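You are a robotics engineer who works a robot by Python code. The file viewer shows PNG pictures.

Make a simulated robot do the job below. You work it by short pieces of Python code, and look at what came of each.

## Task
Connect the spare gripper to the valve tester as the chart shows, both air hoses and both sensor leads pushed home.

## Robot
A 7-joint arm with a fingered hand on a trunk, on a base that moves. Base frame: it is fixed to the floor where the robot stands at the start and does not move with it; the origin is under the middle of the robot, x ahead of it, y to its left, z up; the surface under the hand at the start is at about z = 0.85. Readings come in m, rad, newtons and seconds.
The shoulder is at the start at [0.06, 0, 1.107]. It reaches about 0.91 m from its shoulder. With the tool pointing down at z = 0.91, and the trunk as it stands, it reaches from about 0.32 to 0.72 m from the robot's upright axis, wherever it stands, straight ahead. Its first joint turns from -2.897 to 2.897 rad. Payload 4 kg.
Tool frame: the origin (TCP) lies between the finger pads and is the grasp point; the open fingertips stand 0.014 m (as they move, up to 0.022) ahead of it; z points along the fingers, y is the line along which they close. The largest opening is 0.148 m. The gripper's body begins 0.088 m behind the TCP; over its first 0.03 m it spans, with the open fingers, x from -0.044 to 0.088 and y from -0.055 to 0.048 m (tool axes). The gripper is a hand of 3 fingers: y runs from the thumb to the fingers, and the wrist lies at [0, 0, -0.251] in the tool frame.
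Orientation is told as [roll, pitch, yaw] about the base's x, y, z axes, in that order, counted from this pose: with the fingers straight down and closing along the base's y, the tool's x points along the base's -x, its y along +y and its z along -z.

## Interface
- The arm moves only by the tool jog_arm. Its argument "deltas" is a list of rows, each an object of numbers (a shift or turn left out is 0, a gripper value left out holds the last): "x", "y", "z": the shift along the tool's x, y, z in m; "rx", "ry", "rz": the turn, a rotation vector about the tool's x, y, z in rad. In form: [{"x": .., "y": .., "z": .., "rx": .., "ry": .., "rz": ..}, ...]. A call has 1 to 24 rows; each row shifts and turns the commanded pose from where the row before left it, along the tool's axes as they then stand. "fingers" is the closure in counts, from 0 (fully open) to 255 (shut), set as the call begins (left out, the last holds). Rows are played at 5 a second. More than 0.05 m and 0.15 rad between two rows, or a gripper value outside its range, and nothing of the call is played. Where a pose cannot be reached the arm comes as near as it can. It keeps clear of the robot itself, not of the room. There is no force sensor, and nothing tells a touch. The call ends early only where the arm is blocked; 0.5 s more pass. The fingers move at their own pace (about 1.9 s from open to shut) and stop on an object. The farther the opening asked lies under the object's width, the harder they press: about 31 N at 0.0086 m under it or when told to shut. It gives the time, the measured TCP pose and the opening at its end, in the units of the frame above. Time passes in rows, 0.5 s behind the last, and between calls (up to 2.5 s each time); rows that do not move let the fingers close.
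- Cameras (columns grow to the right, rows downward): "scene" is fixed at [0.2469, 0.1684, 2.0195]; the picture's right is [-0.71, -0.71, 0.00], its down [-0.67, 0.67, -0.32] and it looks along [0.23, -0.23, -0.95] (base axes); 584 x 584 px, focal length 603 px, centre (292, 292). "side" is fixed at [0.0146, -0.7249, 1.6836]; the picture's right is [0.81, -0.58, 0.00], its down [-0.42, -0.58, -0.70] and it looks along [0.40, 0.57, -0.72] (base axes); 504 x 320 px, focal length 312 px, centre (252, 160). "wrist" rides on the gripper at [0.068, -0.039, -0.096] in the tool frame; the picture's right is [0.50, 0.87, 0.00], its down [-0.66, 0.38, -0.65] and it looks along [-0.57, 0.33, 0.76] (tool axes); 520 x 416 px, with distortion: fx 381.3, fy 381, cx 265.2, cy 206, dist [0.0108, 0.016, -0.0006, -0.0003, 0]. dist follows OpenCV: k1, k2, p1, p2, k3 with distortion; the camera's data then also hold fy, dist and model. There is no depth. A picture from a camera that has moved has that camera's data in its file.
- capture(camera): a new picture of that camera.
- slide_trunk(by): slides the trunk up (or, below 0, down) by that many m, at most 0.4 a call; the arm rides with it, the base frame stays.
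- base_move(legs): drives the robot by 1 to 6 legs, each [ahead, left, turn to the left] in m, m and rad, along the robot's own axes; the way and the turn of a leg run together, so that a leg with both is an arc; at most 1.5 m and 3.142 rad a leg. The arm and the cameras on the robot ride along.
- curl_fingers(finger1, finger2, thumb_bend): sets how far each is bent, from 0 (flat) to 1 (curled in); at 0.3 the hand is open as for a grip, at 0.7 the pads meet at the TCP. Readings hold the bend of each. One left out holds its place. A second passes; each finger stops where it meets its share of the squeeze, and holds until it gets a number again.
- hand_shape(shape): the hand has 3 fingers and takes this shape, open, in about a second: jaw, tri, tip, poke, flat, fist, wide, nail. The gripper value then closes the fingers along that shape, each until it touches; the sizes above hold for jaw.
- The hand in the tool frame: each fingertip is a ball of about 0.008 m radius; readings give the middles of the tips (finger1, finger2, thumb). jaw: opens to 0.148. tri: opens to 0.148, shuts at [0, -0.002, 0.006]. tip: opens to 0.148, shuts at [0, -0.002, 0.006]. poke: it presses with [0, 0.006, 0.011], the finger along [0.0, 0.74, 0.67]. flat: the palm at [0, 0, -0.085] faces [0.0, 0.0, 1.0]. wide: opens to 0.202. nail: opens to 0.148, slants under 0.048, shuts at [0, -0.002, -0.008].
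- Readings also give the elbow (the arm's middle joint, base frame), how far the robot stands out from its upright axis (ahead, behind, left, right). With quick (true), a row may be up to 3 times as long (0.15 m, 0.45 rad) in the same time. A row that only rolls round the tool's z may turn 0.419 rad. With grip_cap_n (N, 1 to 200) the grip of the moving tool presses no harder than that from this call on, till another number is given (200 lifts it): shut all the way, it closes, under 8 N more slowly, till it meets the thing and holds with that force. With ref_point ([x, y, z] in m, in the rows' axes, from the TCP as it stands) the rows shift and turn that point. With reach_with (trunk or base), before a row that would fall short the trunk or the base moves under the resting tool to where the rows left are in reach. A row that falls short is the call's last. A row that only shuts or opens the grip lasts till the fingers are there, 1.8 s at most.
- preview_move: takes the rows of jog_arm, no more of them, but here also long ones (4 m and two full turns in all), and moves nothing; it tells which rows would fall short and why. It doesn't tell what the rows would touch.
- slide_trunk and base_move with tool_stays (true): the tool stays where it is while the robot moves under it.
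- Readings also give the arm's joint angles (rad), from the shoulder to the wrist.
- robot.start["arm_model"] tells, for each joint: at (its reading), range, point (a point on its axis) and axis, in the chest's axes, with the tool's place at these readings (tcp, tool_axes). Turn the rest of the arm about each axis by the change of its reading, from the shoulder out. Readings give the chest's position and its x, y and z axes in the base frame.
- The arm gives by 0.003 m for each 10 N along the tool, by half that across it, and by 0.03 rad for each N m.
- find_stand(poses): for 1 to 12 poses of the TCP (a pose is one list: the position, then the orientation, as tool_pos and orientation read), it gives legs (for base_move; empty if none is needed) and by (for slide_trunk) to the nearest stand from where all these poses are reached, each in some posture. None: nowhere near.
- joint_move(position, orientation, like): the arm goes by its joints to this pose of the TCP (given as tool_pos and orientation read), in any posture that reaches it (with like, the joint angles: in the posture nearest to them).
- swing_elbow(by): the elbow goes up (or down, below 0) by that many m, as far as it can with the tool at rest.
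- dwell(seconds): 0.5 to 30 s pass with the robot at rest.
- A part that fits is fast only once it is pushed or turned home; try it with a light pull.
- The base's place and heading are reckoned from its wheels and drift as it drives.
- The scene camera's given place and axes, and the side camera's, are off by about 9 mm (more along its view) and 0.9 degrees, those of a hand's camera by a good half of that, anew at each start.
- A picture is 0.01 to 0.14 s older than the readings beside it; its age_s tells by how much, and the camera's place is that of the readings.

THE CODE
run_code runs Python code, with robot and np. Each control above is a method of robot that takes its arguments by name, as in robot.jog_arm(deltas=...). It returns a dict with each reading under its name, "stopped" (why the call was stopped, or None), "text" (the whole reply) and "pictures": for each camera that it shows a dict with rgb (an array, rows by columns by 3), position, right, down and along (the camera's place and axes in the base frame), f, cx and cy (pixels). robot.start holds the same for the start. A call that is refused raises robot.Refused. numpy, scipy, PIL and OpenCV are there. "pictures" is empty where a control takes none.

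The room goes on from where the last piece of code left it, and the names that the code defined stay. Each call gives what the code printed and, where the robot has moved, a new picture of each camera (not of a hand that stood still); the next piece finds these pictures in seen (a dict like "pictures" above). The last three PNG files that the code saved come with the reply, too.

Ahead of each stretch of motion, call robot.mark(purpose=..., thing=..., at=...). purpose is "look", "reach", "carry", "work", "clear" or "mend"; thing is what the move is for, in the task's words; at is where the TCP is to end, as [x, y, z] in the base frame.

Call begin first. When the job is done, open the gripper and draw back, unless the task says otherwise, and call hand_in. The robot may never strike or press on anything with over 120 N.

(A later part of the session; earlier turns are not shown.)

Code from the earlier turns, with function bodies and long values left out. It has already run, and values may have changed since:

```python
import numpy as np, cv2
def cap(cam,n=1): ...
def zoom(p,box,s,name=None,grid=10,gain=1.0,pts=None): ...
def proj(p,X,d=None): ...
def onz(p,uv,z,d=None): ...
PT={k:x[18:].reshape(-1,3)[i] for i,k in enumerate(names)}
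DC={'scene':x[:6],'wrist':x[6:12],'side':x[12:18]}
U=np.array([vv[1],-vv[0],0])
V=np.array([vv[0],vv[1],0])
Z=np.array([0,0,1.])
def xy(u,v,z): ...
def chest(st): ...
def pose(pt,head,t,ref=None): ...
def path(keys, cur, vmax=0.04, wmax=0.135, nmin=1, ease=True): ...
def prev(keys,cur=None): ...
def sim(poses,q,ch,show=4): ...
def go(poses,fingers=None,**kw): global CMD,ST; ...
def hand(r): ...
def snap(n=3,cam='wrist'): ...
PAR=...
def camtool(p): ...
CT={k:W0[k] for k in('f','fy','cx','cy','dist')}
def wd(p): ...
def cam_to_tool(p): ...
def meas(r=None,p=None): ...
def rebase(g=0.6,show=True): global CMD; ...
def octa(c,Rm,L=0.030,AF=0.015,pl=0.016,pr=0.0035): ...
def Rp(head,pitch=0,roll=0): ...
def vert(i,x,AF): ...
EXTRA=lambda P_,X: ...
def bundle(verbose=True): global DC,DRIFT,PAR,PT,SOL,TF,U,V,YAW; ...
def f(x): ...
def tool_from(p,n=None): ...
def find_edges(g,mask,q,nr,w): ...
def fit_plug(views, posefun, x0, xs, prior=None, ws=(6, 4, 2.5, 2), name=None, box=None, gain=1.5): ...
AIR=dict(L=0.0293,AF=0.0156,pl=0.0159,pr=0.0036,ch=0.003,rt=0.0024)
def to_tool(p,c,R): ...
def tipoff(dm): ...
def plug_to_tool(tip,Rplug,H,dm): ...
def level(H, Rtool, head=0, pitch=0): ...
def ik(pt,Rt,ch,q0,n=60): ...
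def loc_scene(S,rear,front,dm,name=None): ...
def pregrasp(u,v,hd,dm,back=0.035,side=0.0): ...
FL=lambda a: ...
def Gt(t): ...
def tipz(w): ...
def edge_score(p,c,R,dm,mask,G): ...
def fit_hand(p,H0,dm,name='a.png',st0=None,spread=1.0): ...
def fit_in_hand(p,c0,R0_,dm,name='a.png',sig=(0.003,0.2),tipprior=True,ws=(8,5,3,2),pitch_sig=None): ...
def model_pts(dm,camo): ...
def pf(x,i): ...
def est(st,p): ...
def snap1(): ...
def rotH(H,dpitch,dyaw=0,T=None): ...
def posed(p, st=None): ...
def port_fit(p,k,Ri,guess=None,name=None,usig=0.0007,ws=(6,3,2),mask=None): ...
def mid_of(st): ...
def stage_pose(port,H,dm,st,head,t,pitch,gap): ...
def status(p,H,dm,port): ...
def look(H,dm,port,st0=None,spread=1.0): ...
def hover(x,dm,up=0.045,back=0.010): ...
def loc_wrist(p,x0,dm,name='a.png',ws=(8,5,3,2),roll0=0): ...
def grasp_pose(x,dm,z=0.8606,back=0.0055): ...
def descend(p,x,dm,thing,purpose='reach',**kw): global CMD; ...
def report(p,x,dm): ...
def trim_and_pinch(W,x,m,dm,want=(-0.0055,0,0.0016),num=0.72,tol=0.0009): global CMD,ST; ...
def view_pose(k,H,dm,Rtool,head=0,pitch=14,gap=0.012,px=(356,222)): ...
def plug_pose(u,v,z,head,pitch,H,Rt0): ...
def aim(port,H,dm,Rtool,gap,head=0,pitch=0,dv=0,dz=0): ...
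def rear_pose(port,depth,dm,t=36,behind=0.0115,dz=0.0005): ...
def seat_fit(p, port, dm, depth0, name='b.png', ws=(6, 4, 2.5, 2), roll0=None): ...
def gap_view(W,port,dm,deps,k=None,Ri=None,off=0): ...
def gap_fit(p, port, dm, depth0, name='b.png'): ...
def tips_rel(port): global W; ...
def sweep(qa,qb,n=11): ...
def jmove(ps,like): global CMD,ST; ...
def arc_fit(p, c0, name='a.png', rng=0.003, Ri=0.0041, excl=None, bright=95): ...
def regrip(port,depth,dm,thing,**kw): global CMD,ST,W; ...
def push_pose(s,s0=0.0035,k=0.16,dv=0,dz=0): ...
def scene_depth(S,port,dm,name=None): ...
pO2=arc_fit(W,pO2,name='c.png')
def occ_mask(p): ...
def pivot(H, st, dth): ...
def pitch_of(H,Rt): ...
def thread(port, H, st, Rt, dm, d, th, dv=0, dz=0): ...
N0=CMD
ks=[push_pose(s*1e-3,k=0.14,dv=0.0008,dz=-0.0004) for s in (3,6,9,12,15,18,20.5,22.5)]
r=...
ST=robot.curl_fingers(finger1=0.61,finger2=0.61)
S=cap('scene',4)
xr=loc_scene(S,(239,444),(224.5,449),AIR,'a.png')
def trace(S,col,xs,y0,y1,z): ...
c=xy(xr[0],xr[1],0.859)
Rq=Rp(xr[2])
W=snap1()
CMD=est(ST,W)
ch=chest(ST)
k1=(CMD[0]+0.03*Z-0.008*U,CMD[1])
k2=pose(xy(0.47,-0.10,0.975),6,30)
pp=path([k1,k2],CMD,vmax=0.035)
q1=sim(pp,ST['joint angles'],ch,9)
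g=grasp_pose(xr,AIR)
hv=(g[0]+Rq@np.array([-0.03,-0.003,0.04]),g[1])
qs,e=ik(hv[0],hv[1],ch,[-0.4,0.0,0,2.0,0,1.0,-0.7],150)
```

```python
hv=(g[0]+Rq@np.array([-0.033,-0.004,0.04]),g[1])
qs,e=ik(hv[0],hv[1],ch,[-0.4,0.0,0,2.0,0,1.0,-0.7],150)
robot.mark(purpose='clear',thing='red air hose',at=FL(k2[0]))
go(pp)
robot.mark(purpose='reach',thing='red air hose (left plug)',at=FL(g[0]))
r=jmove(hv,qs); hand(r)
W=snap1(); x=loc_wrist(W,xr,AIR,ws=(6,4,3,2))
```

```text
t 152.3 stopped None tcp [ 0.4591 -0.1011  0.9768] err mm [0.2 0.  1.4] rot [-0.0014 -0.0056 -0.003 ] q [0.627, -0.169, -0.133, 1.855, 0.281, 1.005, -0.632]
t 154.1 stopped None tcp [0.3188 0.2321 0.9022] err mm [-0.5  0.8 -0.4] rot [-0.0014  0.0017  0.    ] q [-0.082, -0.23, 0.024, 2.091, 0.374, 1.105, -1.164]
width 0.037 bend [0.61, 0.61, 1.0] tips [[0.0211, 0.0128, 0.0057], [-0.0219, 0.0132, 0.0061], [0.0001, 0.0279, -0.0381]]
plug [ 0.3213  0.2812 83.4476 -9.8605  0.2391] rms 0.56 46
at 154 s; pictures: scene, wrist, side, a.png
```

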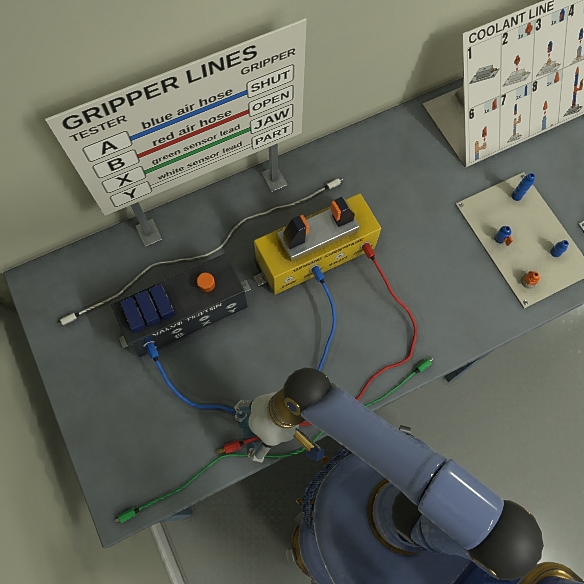

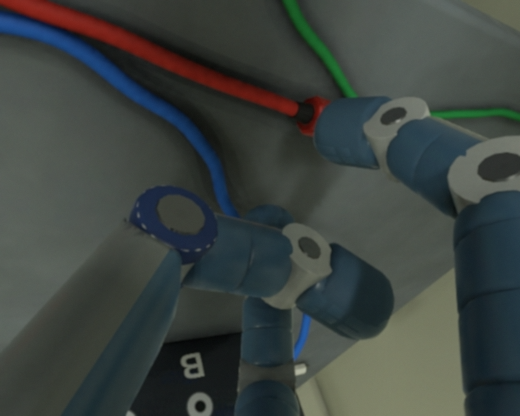

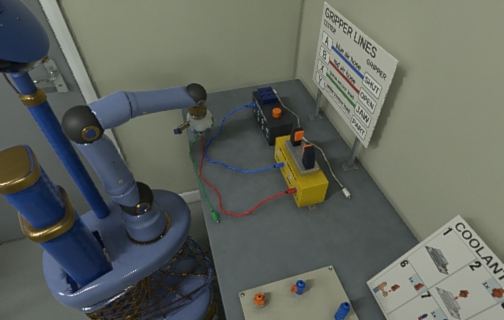

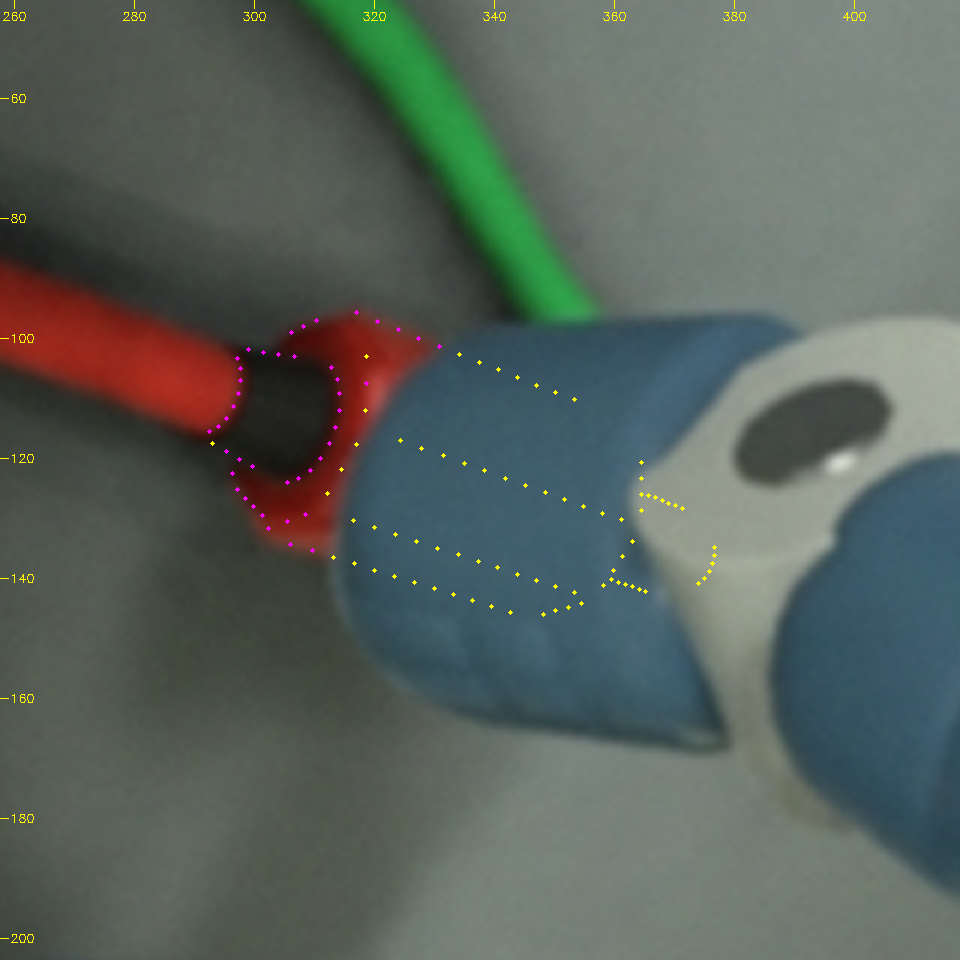

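```python
CMD=est(ST,W); xm=np.array([0.321,0.2811,83.6]); g=grasp_pose(xm,AIR); Rq=Rp(xm[2])
off=lambda a,b,c:(g[0]+Rq@np.array([a,b,c])*1e-3,g[1])
ks=[off(-33.5,-4,32),off(-34,-4,20),off(-34,-4,9),off(-33,-4,2.5),off(-29,-4,0.8),off(-22,-3.5,0.5),off(-15,-2.5,0.5),off(-8,-1.2,0.4),off(-3,-0.3,0.3),off(-0.7,0,0.2)]
r=go(ks); hand(r)
W=snap1(); x2=loc_wrist(W,xm,AIR,ws=(6,4,3,2),roll0=-4); m=report(W,x2,AIR)
```

```text
t 156.5 stopped None tcp [0.3183 0.2632 0.8623] err mm [-0.7 -0.7 -0.5] rot [-0.0006  0.0031  0.0016] q [-0.122, -0.155, 0.077, 2.149, 0.396, 0.953, -1.131]
width 0.0365 bend [0.61, 0.61, 0.99] tips [[0.0221, 0.0119, 0.0055], [-0.0219, 0.0132, 0.0061], [0.0001, 0.0279, -0.0381]]
plug [ 0.3202  0.28   84.6004  1.2935 -0.1509] rms 0.64 112
finger1, finger2 in plug frame mm [[-3.4, 21.9, 2.7], [-2.7, -22.2, 2.4]] pinch [-5.8 -0.2  1.2] z 0.8602
at 156 s; pictures: scene, wrist, side, a.png
```

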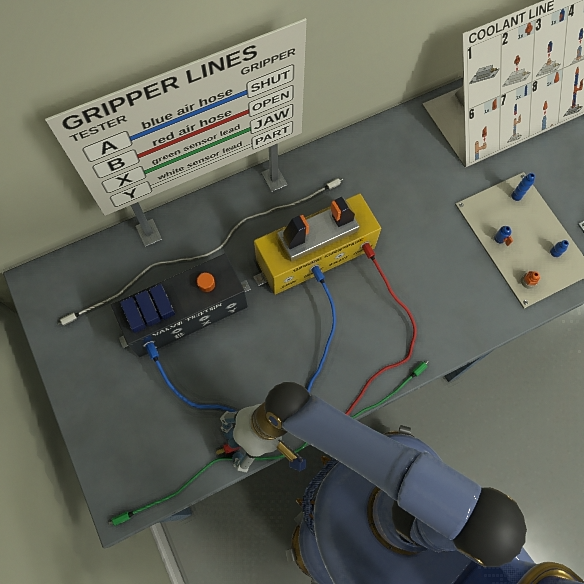

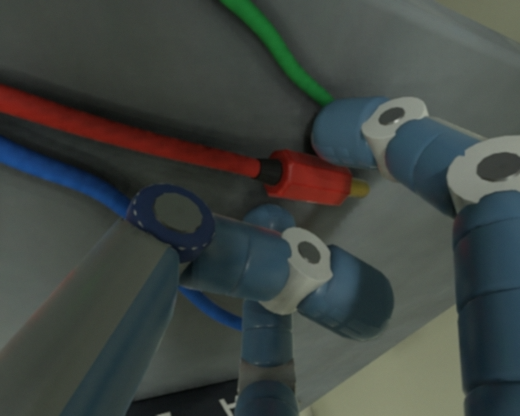

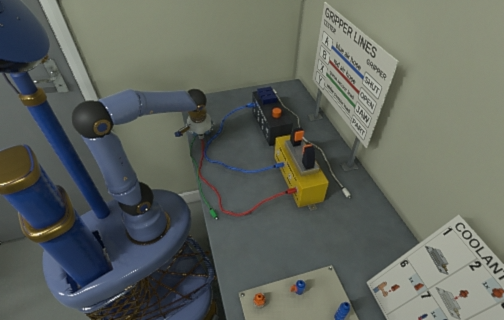

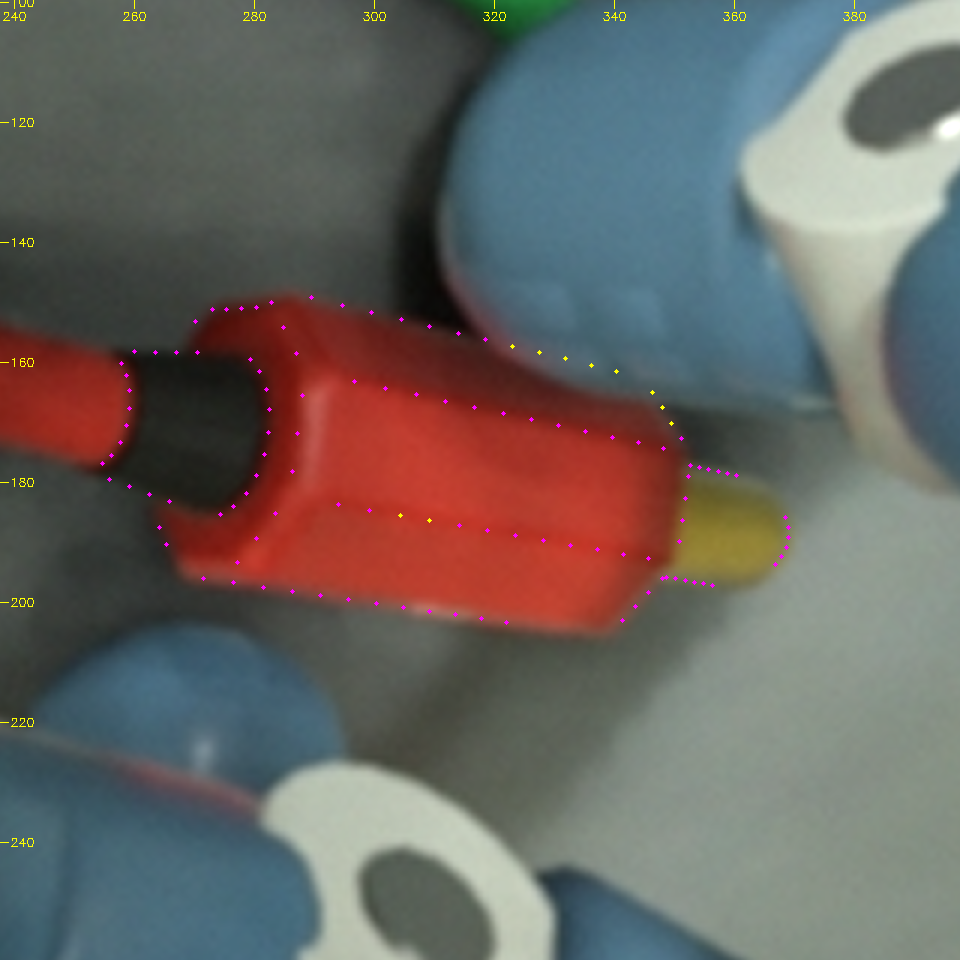

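```python
W,H=trim_and_pinch(W,x2,m,AIR,want=(-0.0036,0,0.0018))
status(W,H,AIR,PT['B'])
S=cap('scene',3); zoom(S,(180,390,330,490),7,'b.png',10,1.4)
```

```text
t 157.1 stopped None tcp [0.3189 0.2658 0.863 ] err mm [0.3 0.4 0.2] rot [-0.0006 -0.0012  0.0004] q [-0.126, -0.154, 0.082, 2.143, 0.394, 0.951, -1.122]
width 0.0381 bend [0.66, 0.66, 1.0] tips [[0.0128, 0.0041, 0.0079], [-0.0142, 0.0047, 0.0079], [0.0001, 0.0279, -0.0381]]
scores [np.float64(2.9), np.float64(2.9), np.float64(2.89), np.float64(2.89), np.float64(2.89), np.float64(2.89)]
rms 0.42 92 world centre [0.32   0.2794 0.8588] head 86.5 pitch 0.6 tips in plug frame mm [[-5.1, 13.6, 0.8], [-5.9, -13.4, 1.7]] pin tip in tool mm [ 1.  37.4 22.4]
tip distance 0.02700666584382456
tip - port mm (u,v,z) [-239.    25.   -46.7] plug head 86.5 pitch 0.6 hand head 83.6 tilt 22.3
at 158 s; pictures: scene, wrist, side, a.png, b.png
```

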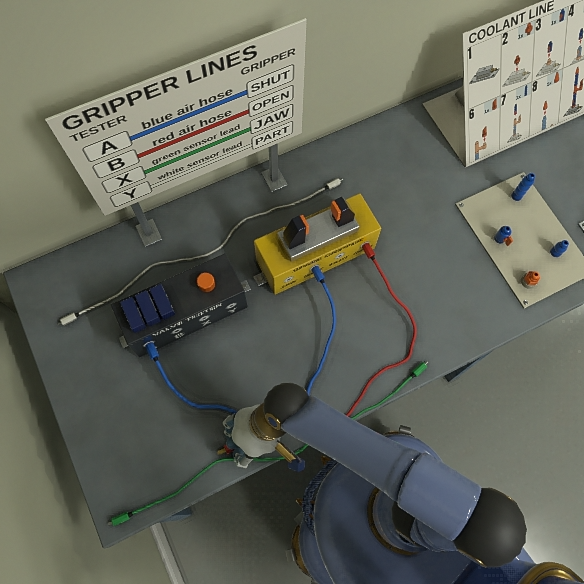

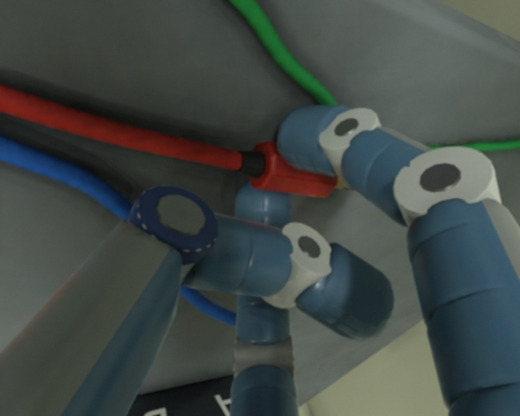

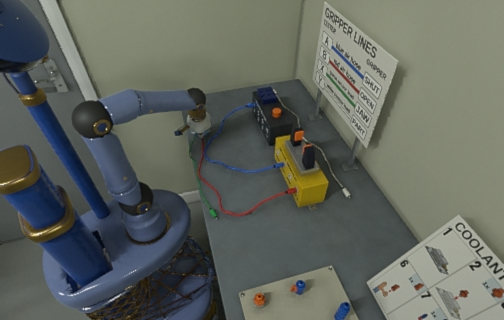

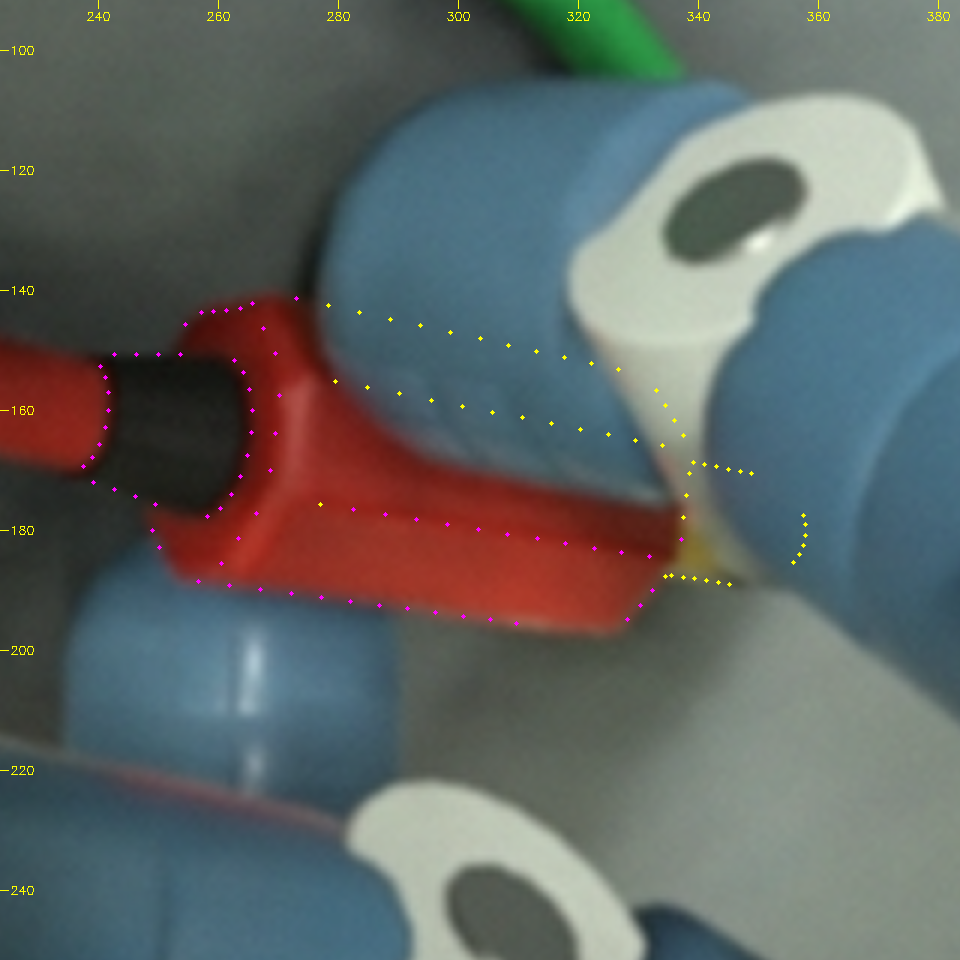

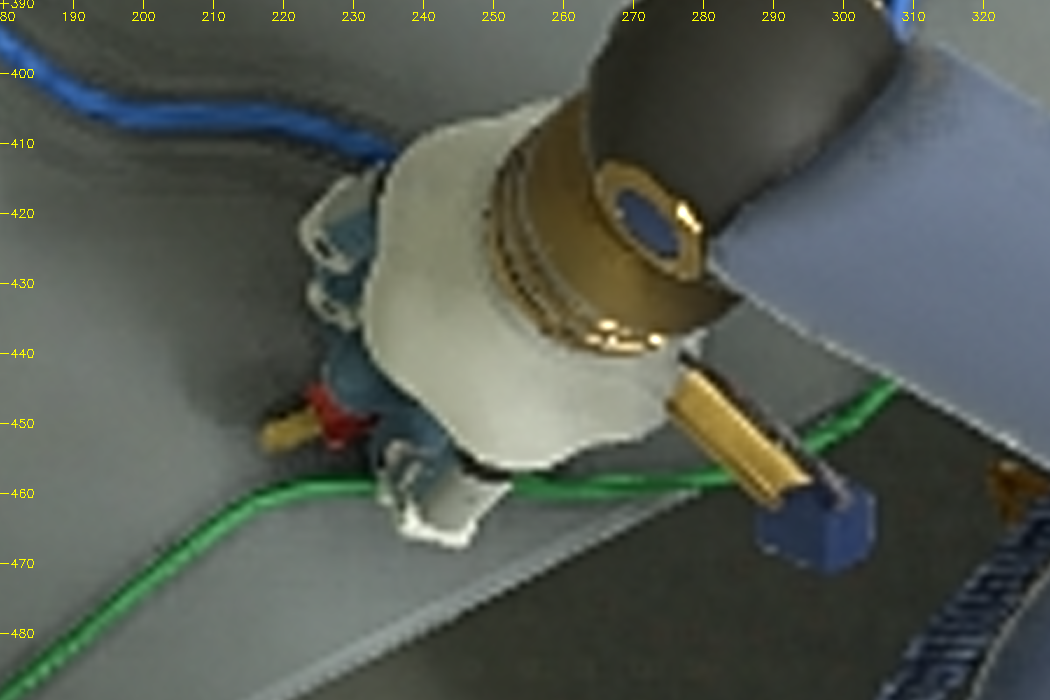

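```python
W=snap1(); CMD=est(ST,W); Rt0=CMD[1]; st0=ST; pB=PT['B']+0.0008*Z
kB=aim(pB,H,AIR,Rt0,0.008,head=0,pitch=8,dz=0.0)
keys=[plug_pose(0.321,0.276,0.880,85,8,H,Rt0),plug_pose(0.350,0.272,0.922,72,21,H,Rt0),plug_pose(0.440,0.290,0.937,42,23,H,Rt0),plug_pose(0.500,0.294,0.920,13,16,H,Rt0),kB]
pp=path(keys,CMD,vmax=0.016,wmax=0.1); print(len(pp),prev(pp)[:30]); q=sim(pp,ST['joint angles'],chest(ST),6)
robot.mark(purpose='carry',thing='red air hose to tester port B',at=FL(kB[0]))
r=go(pp); hand(r)
W,H=look(H,AIR,pB,st0,spread=1.8)
```

```text
18 every row is in reach
fingerti
0 [-0.12 -0.19  0.05  2.16  0.45  0.95 -1.17] d 0.376 elbow [0.03 0.01 1.19] err 0.0000
6 [-0.03 -0.31  0.05  2.21  0.67  0.68 -0.97] d 0.361 elbow [-0.01 -0.    1.19] err 0.0000
12 [ 0.46 -0.08  0.77  1.96 -0.23  0.57  0.46] d 0.429 elbow [0.06 0.04 1.19] err 0.0001
17 [ 0.34  0.29  0.86  1.64 -0.7   1.04  1.12] d 0.504 elbow [0.18 0.05 1.17] err 0.0000
t 162.2 stopped None tcp [0.509  0.2833 0.9064] err mm [-0.9 -2.7 -0.6] rot [-0.0009 -0.0058 -0.0003] q [0.283, 0.267, 0.778, 1.649, -0.672, 1.012, 1.105]
width 0.0387 bend [0.67, 0.66, 1.0] tips [[0.0132, 0.002, 0.0072], [-0.014, 0.0032, 0.0076], [0.0001, 0.0279, -0.0381]]
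scores [np.float64(3.19), np.float64(3.19), np.float64(3.19), np.float64(3.18), np.float64(3.18), np.float64(3.18)]
rms 0.49 91 world centre [0.5208 0.2825 0.9017] head 1.9 pitch 7.8 tips in plug frame mm [[-3.8, 13.7, 1.2], [-4.7, -13.5, 1.7]] pin tip in tool mm [ 2.4 34.2 21.8]
tip - port mm (u,v,z) [-10.7  -0.9  -1.2] plug head 1.9 pitch 7.9 hand head -3.0 tilt 30.0
at 162 s; pictures: scene, wrist, side, b.png, a.png
```

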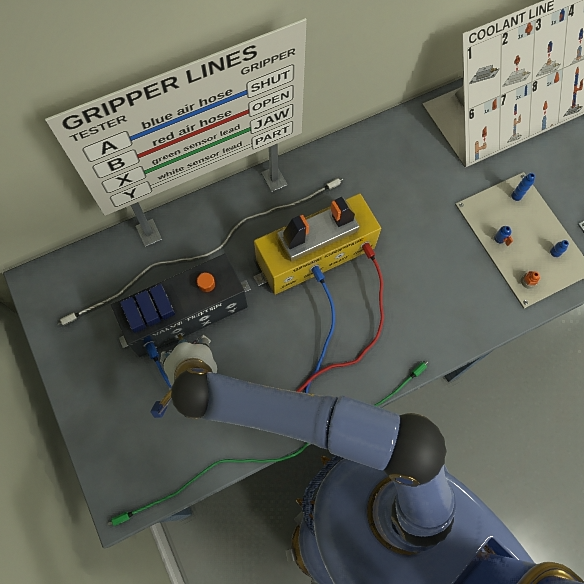

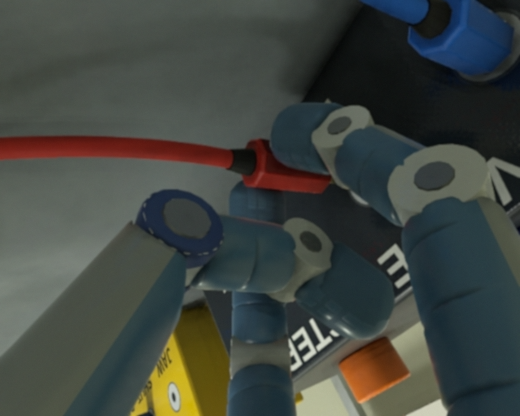

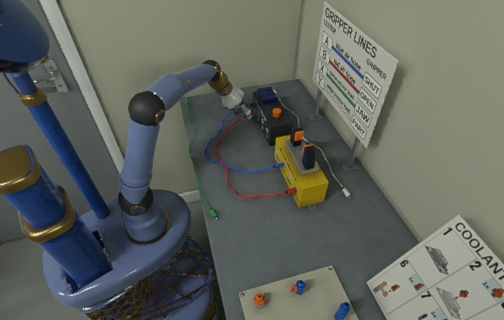

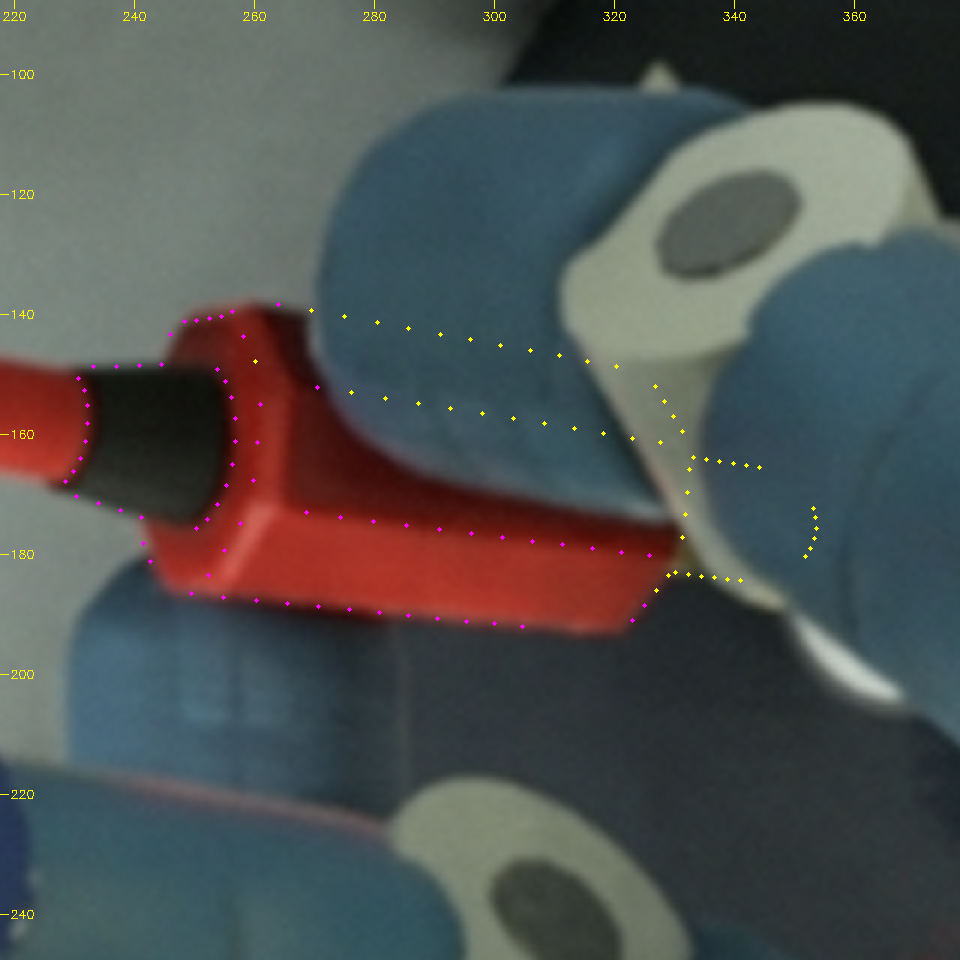

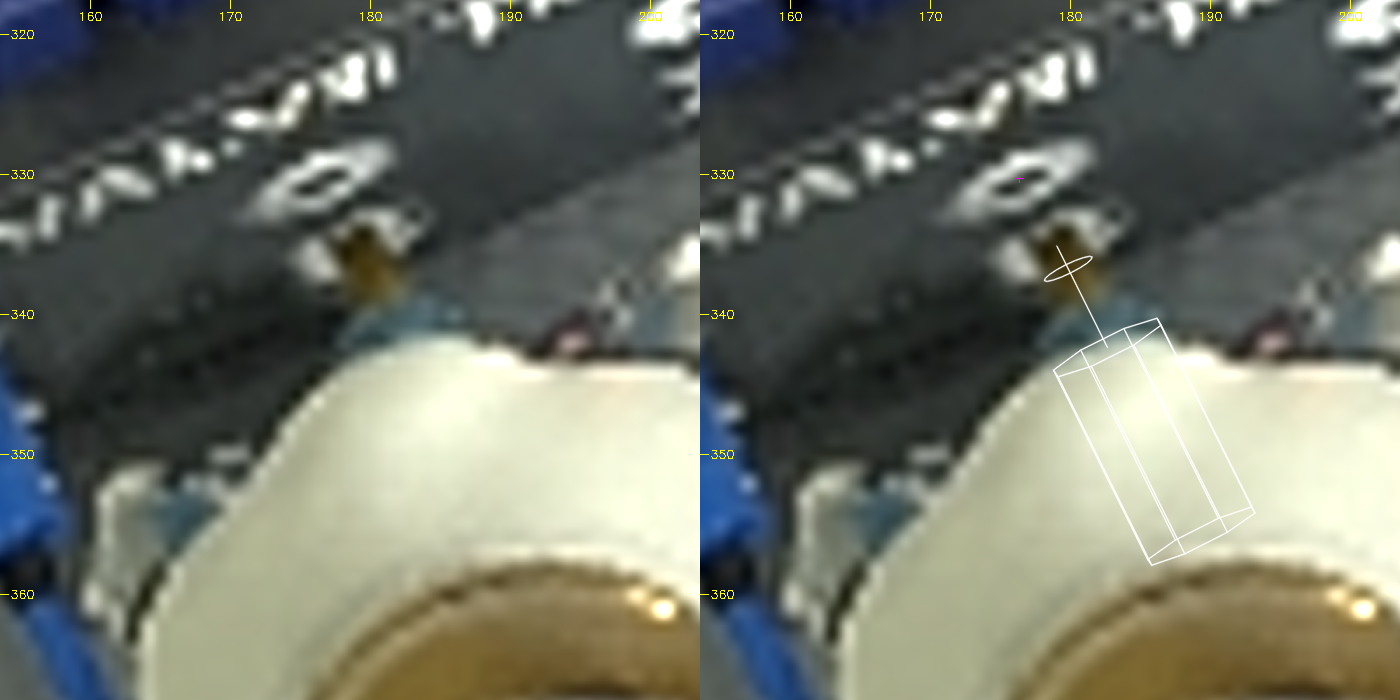

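```python
W=snap1(); pB2=arc_fit(W,pB,name=None,rng=0.002); 
CMD=est(ST,W); st0=ST
k=aim(pB,H,AIR,CMD[1],0.004,head=1.0,pitch=4)
r=go(path([k],CMD,vmax=0.004,wmax=0.04)); hand(r)
W,H=look(H,AIR,pB,st0)
pB2=arc_fit(W,pB,name='c.png',rng=0.002); status(W,H,AIR,pB2)
```

```text
ring [0.5615 0.2838 0.9063] shift mm [-1.1  0.2] sd [0.08 0.24] n 15 med 0.17
t 163.1 stopped None tcp [0.5173 0.2849 0.9096] err mm [ 0.2 -0.3 -1. ] rot [-0.0042  0.0029  0.0026] q [0.269, 0.333, 0.778, 1.538, -0.637, 1.117, 1.052]
width 0.0388 bend [0.67, 0.66, 1.0] tips [[0.0132, 0.002, 0.0072], [-0.014, 0.0032, 0.0076], [0.0001, 0.0279, -0.0381]]
scores [np.float64(3.15), np.float64(3.15), np.float64(3.15), np.float64(3.15), np.float64(3.15), np.float64(3.15)]
rms 0.42 91 world centre [0.5279 0.2847 0.9025] head 1.7 pitch 4.7 tips in plug frame mm [[-3.7, 13.7, 1.2], [-4.9, -13.5, 1.7]] pin tip in tool mm [ 2.7 34.4 21.2]
tip - port mm (u,v,z) [-3.4  0.5 -0.9] plug head 1.7 pitch 4.8 hand head -3.5 tilt 25.9
ring [0.5615 0.2846 0.9062] shift mm [-0.3  0.1] sd [0.06 0.08] n 35 med 0.25
tip - port mm (u,v,z) [-3.4  0.8 -1. ] plug head 1.7 pitch 4.8 hand head -3.5 tilt 25.9
at 163 s; pictures: scene, wrist, side, b.png, a.png, c.png
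```

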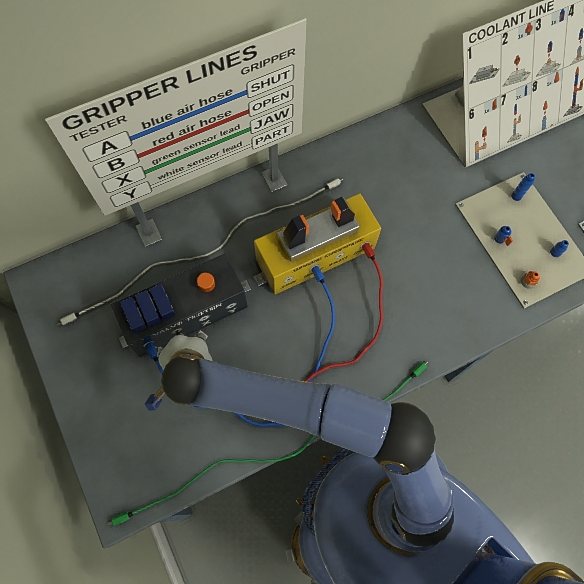

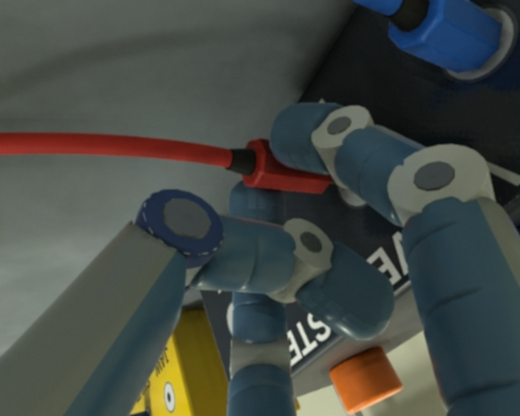

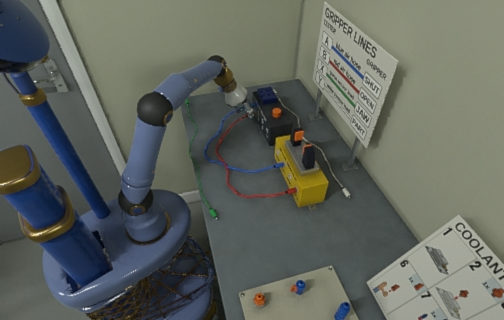

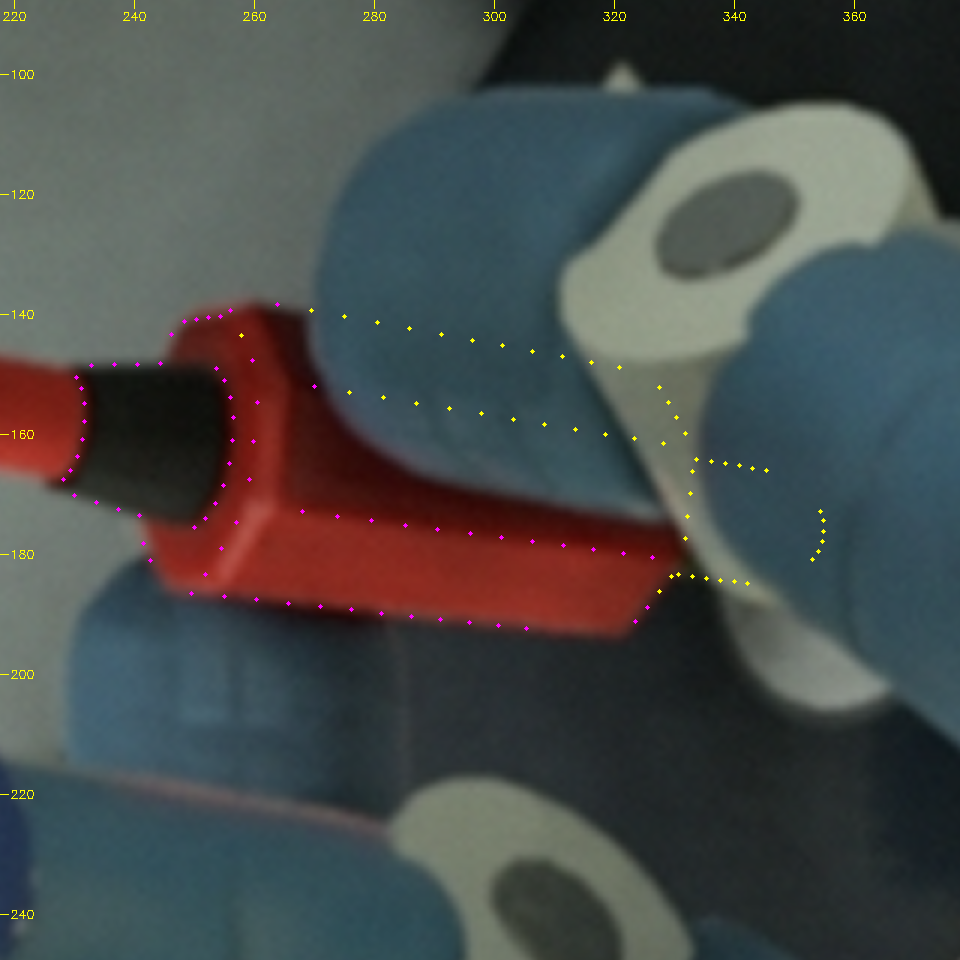

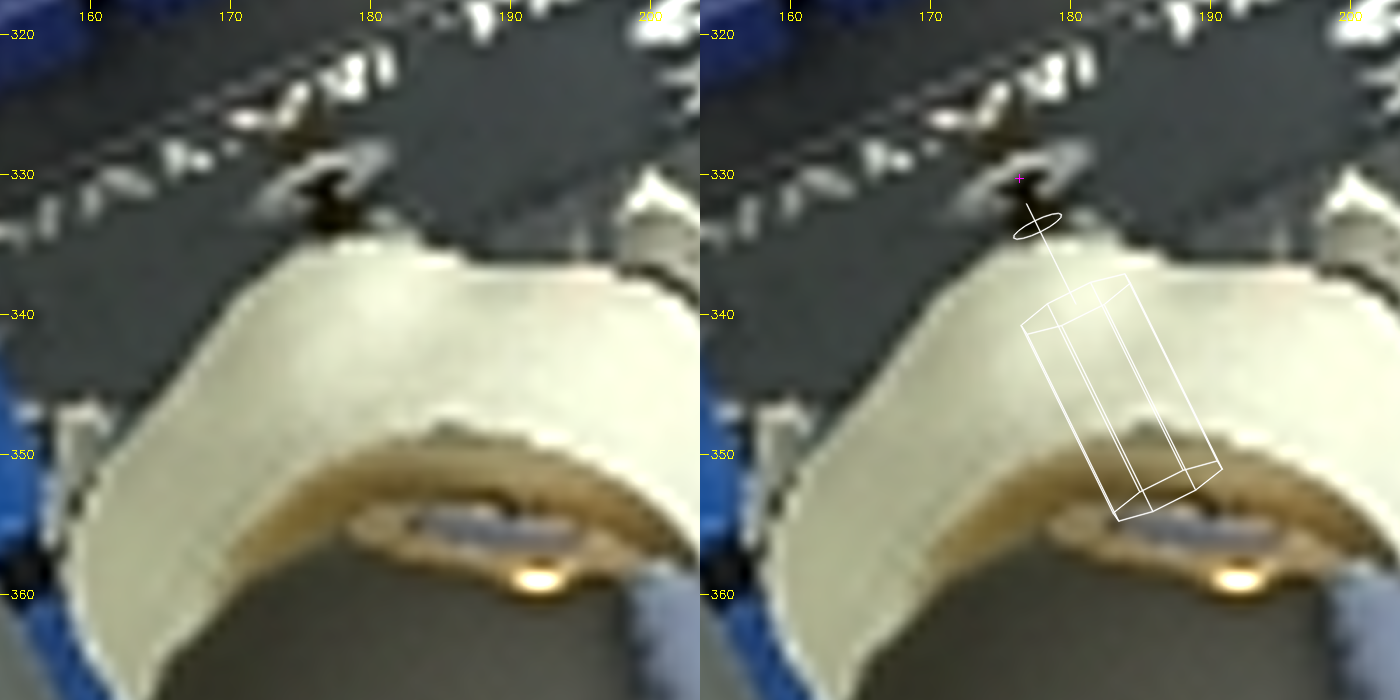

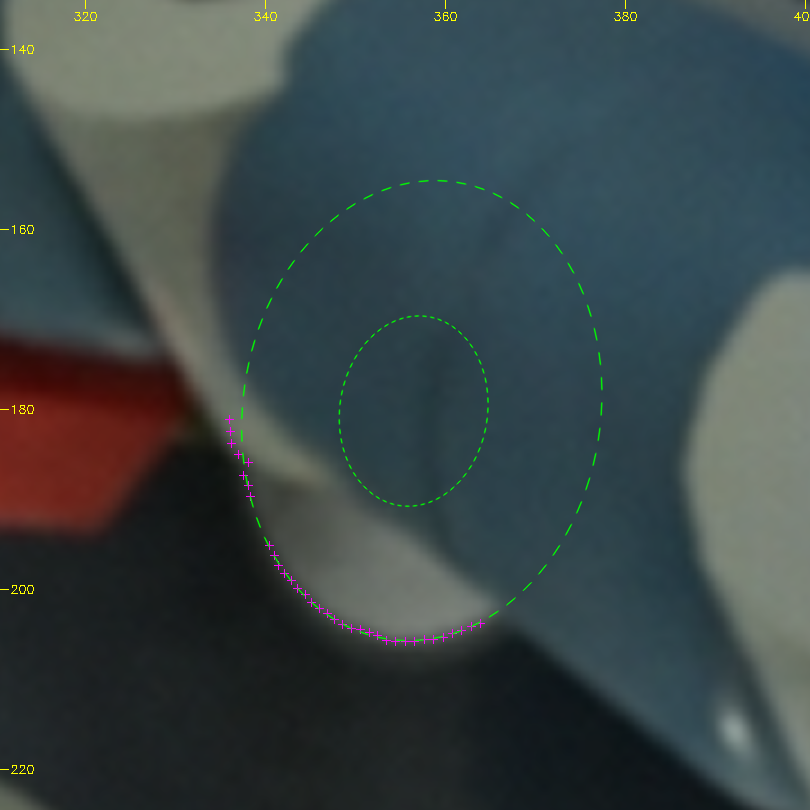

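```python
CMD=est(ST,W); st0=ST; Rt0=CMD[1]
ks=[thread(pB2,H,st0,Rt0,AIR,d*1e-3,th,dv=dv*1e-3,dz=dz*1e-3) for d,th,dv,dz in [(-2.5,4.8,0.6,0.8),(-0.7,4.8,0.6,0.8),(1.2,4.8,0.6,0.8),(3.2,4.3,0.6,0.8),(5.4,3.3,0.8,1.0),(7.8,2.2,1.0,1.2),(10.2,1.5,1.0,1.4),(12.4,1.2,1.0,1.5),(13.6,1.2,1.0,1.5)]]
robot.mark(purpose='work',thing='red air hose into tester port B',at=FL(ks[-1][0]))
r=go(ks); hand(r)
W,H2=look(pivot(H,st0,-3),AIR,pB2,st0,spread=1.2)
```

```text
t 165.5 stopped None tcp [0.5321 0.2855 0.9154] err mm [-2.6 -0.3  1.2] rot [-0.0017  0.0006  0.0009] q [0.251, 0.377, 0.764, 1.468, -0.651, 1.148, 1.028]
width 0.0395 bend [0.69, 0.67, 1.0] tips [[0.0124, -0.0012, 0.0061], [-0.0149, 0.0001, 0.0079], [0.0001, 0.0279, -0.0381]]
scores [np.float64(3.06), np.float64(3.06), np.float64(3.06), np.float64(3.06), np.float64(3.06), np.float64(3.06)]
rms 0.48 92 world centre [0.5387 0.2841 0.9069] head 1.4 pitch 1.3 tips in plug frame mm [[-3.6, 13.9, 1.5], [-4.0, -13.5, 1.6]] pin tip in tool mm [ 1.6 30.  22.6]
tip - port mm (u,v,z) [7.8 0.5 1. ] plug head 1.4 pitch 1.4 hand head -3.4 tilt 25.8
at 165 s; pictures: scene, wrist, side, b.png, a.png
```

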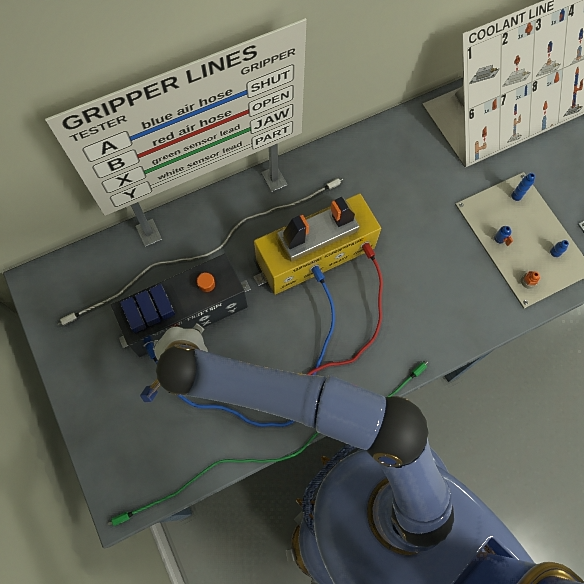

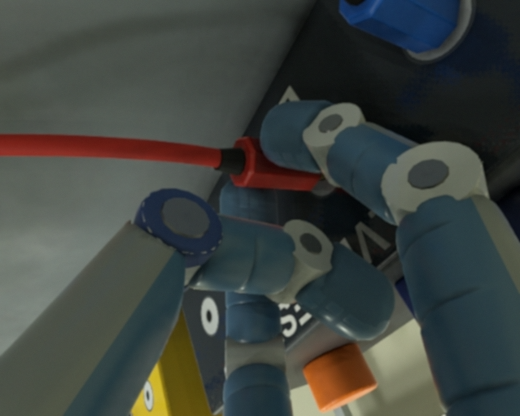

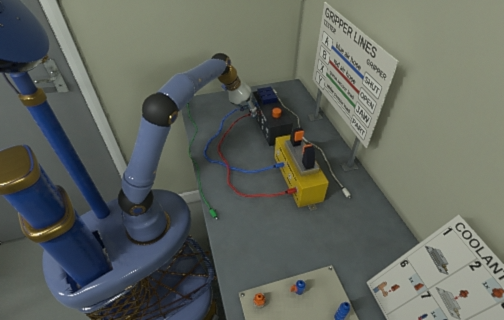

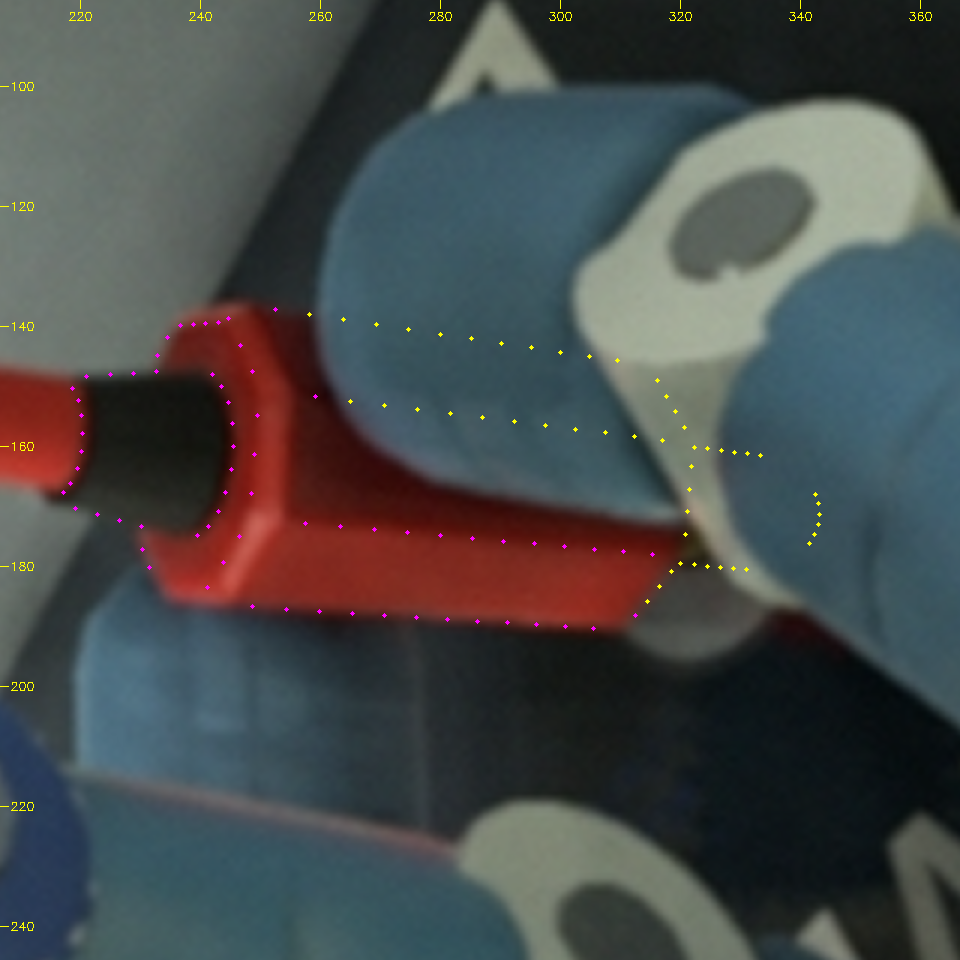

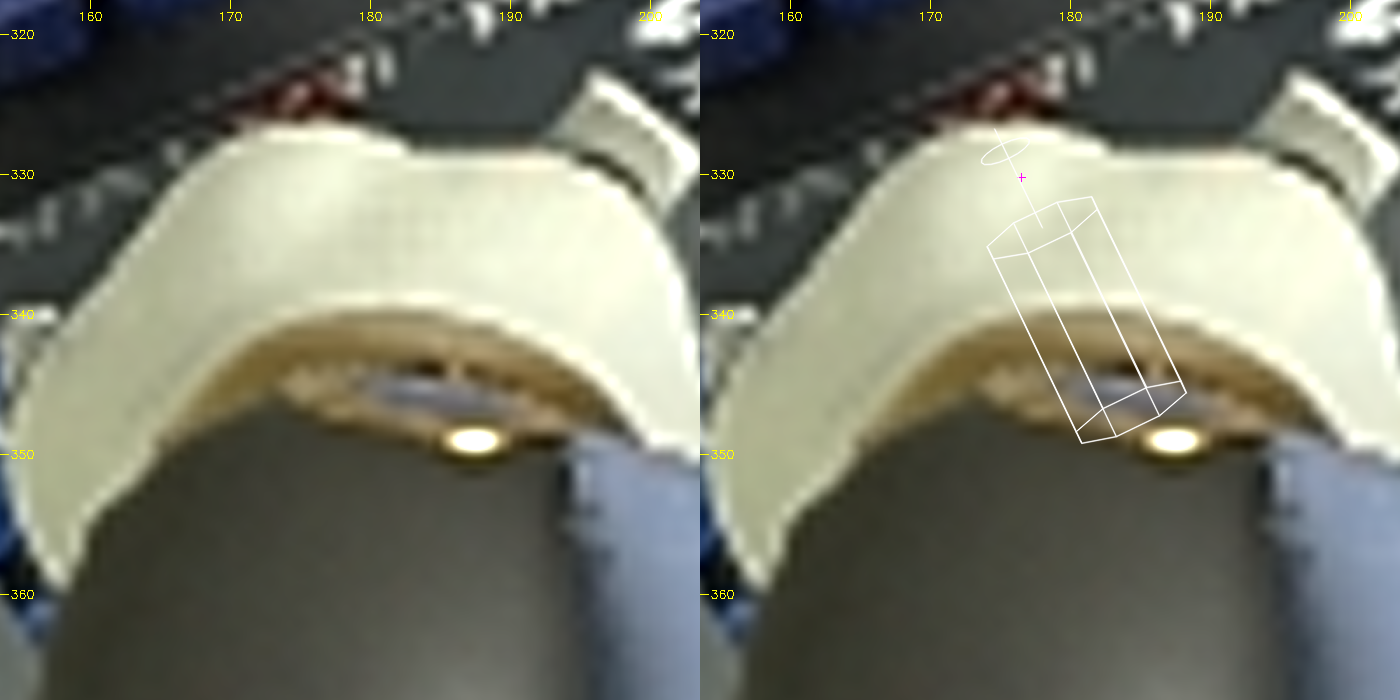

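```python
out=regrip(pB2,0.008,AIR,'red air hose: press home in B')
```

```text
width 0.0379 bend [0.61, 0.61, 1.0] tips [[0.0218, 0.0132, 0.0069], [-0.0216, 0.0125, 0.0064], [0.0002, 0.0278, -0.0388]]
depth mm 7.9 of 15.9 dv,dz [0.5 0.3] head,pitch,roll [1.4 0.5 3.9] rms 0.63 159 score 3.02
t 168.0 stopped None tcp [0.5047 0.2857 0.9112] err mm [0.1 1.1 1.8] rot [-0.002   0.0063  0.0017] q [0.272, 0.188, 0.759, 1.758, -0.731, 0.901, 1.143]
width 0.0363 bend [0.69, 0.69, 1.0] tips [[0.0084, 0.0054, 0.0051], [-0.0091, 0.0066, 0.0067], [0.0003, 0.0279, -0.0392]]
tips - port [[-49.0, 9.5, 3.7], [-47.0, -8.0, 3.2]] tip y 6.0
depth mm -1.6 of 15.9 dv,dz [-0.1  0.1] head,pitch,roll [  0.4  -0.2 -19.3] rms 0.51 52 score 1.68
at 169 s; pictures: scene, wrist, side, c.png, b.png
```

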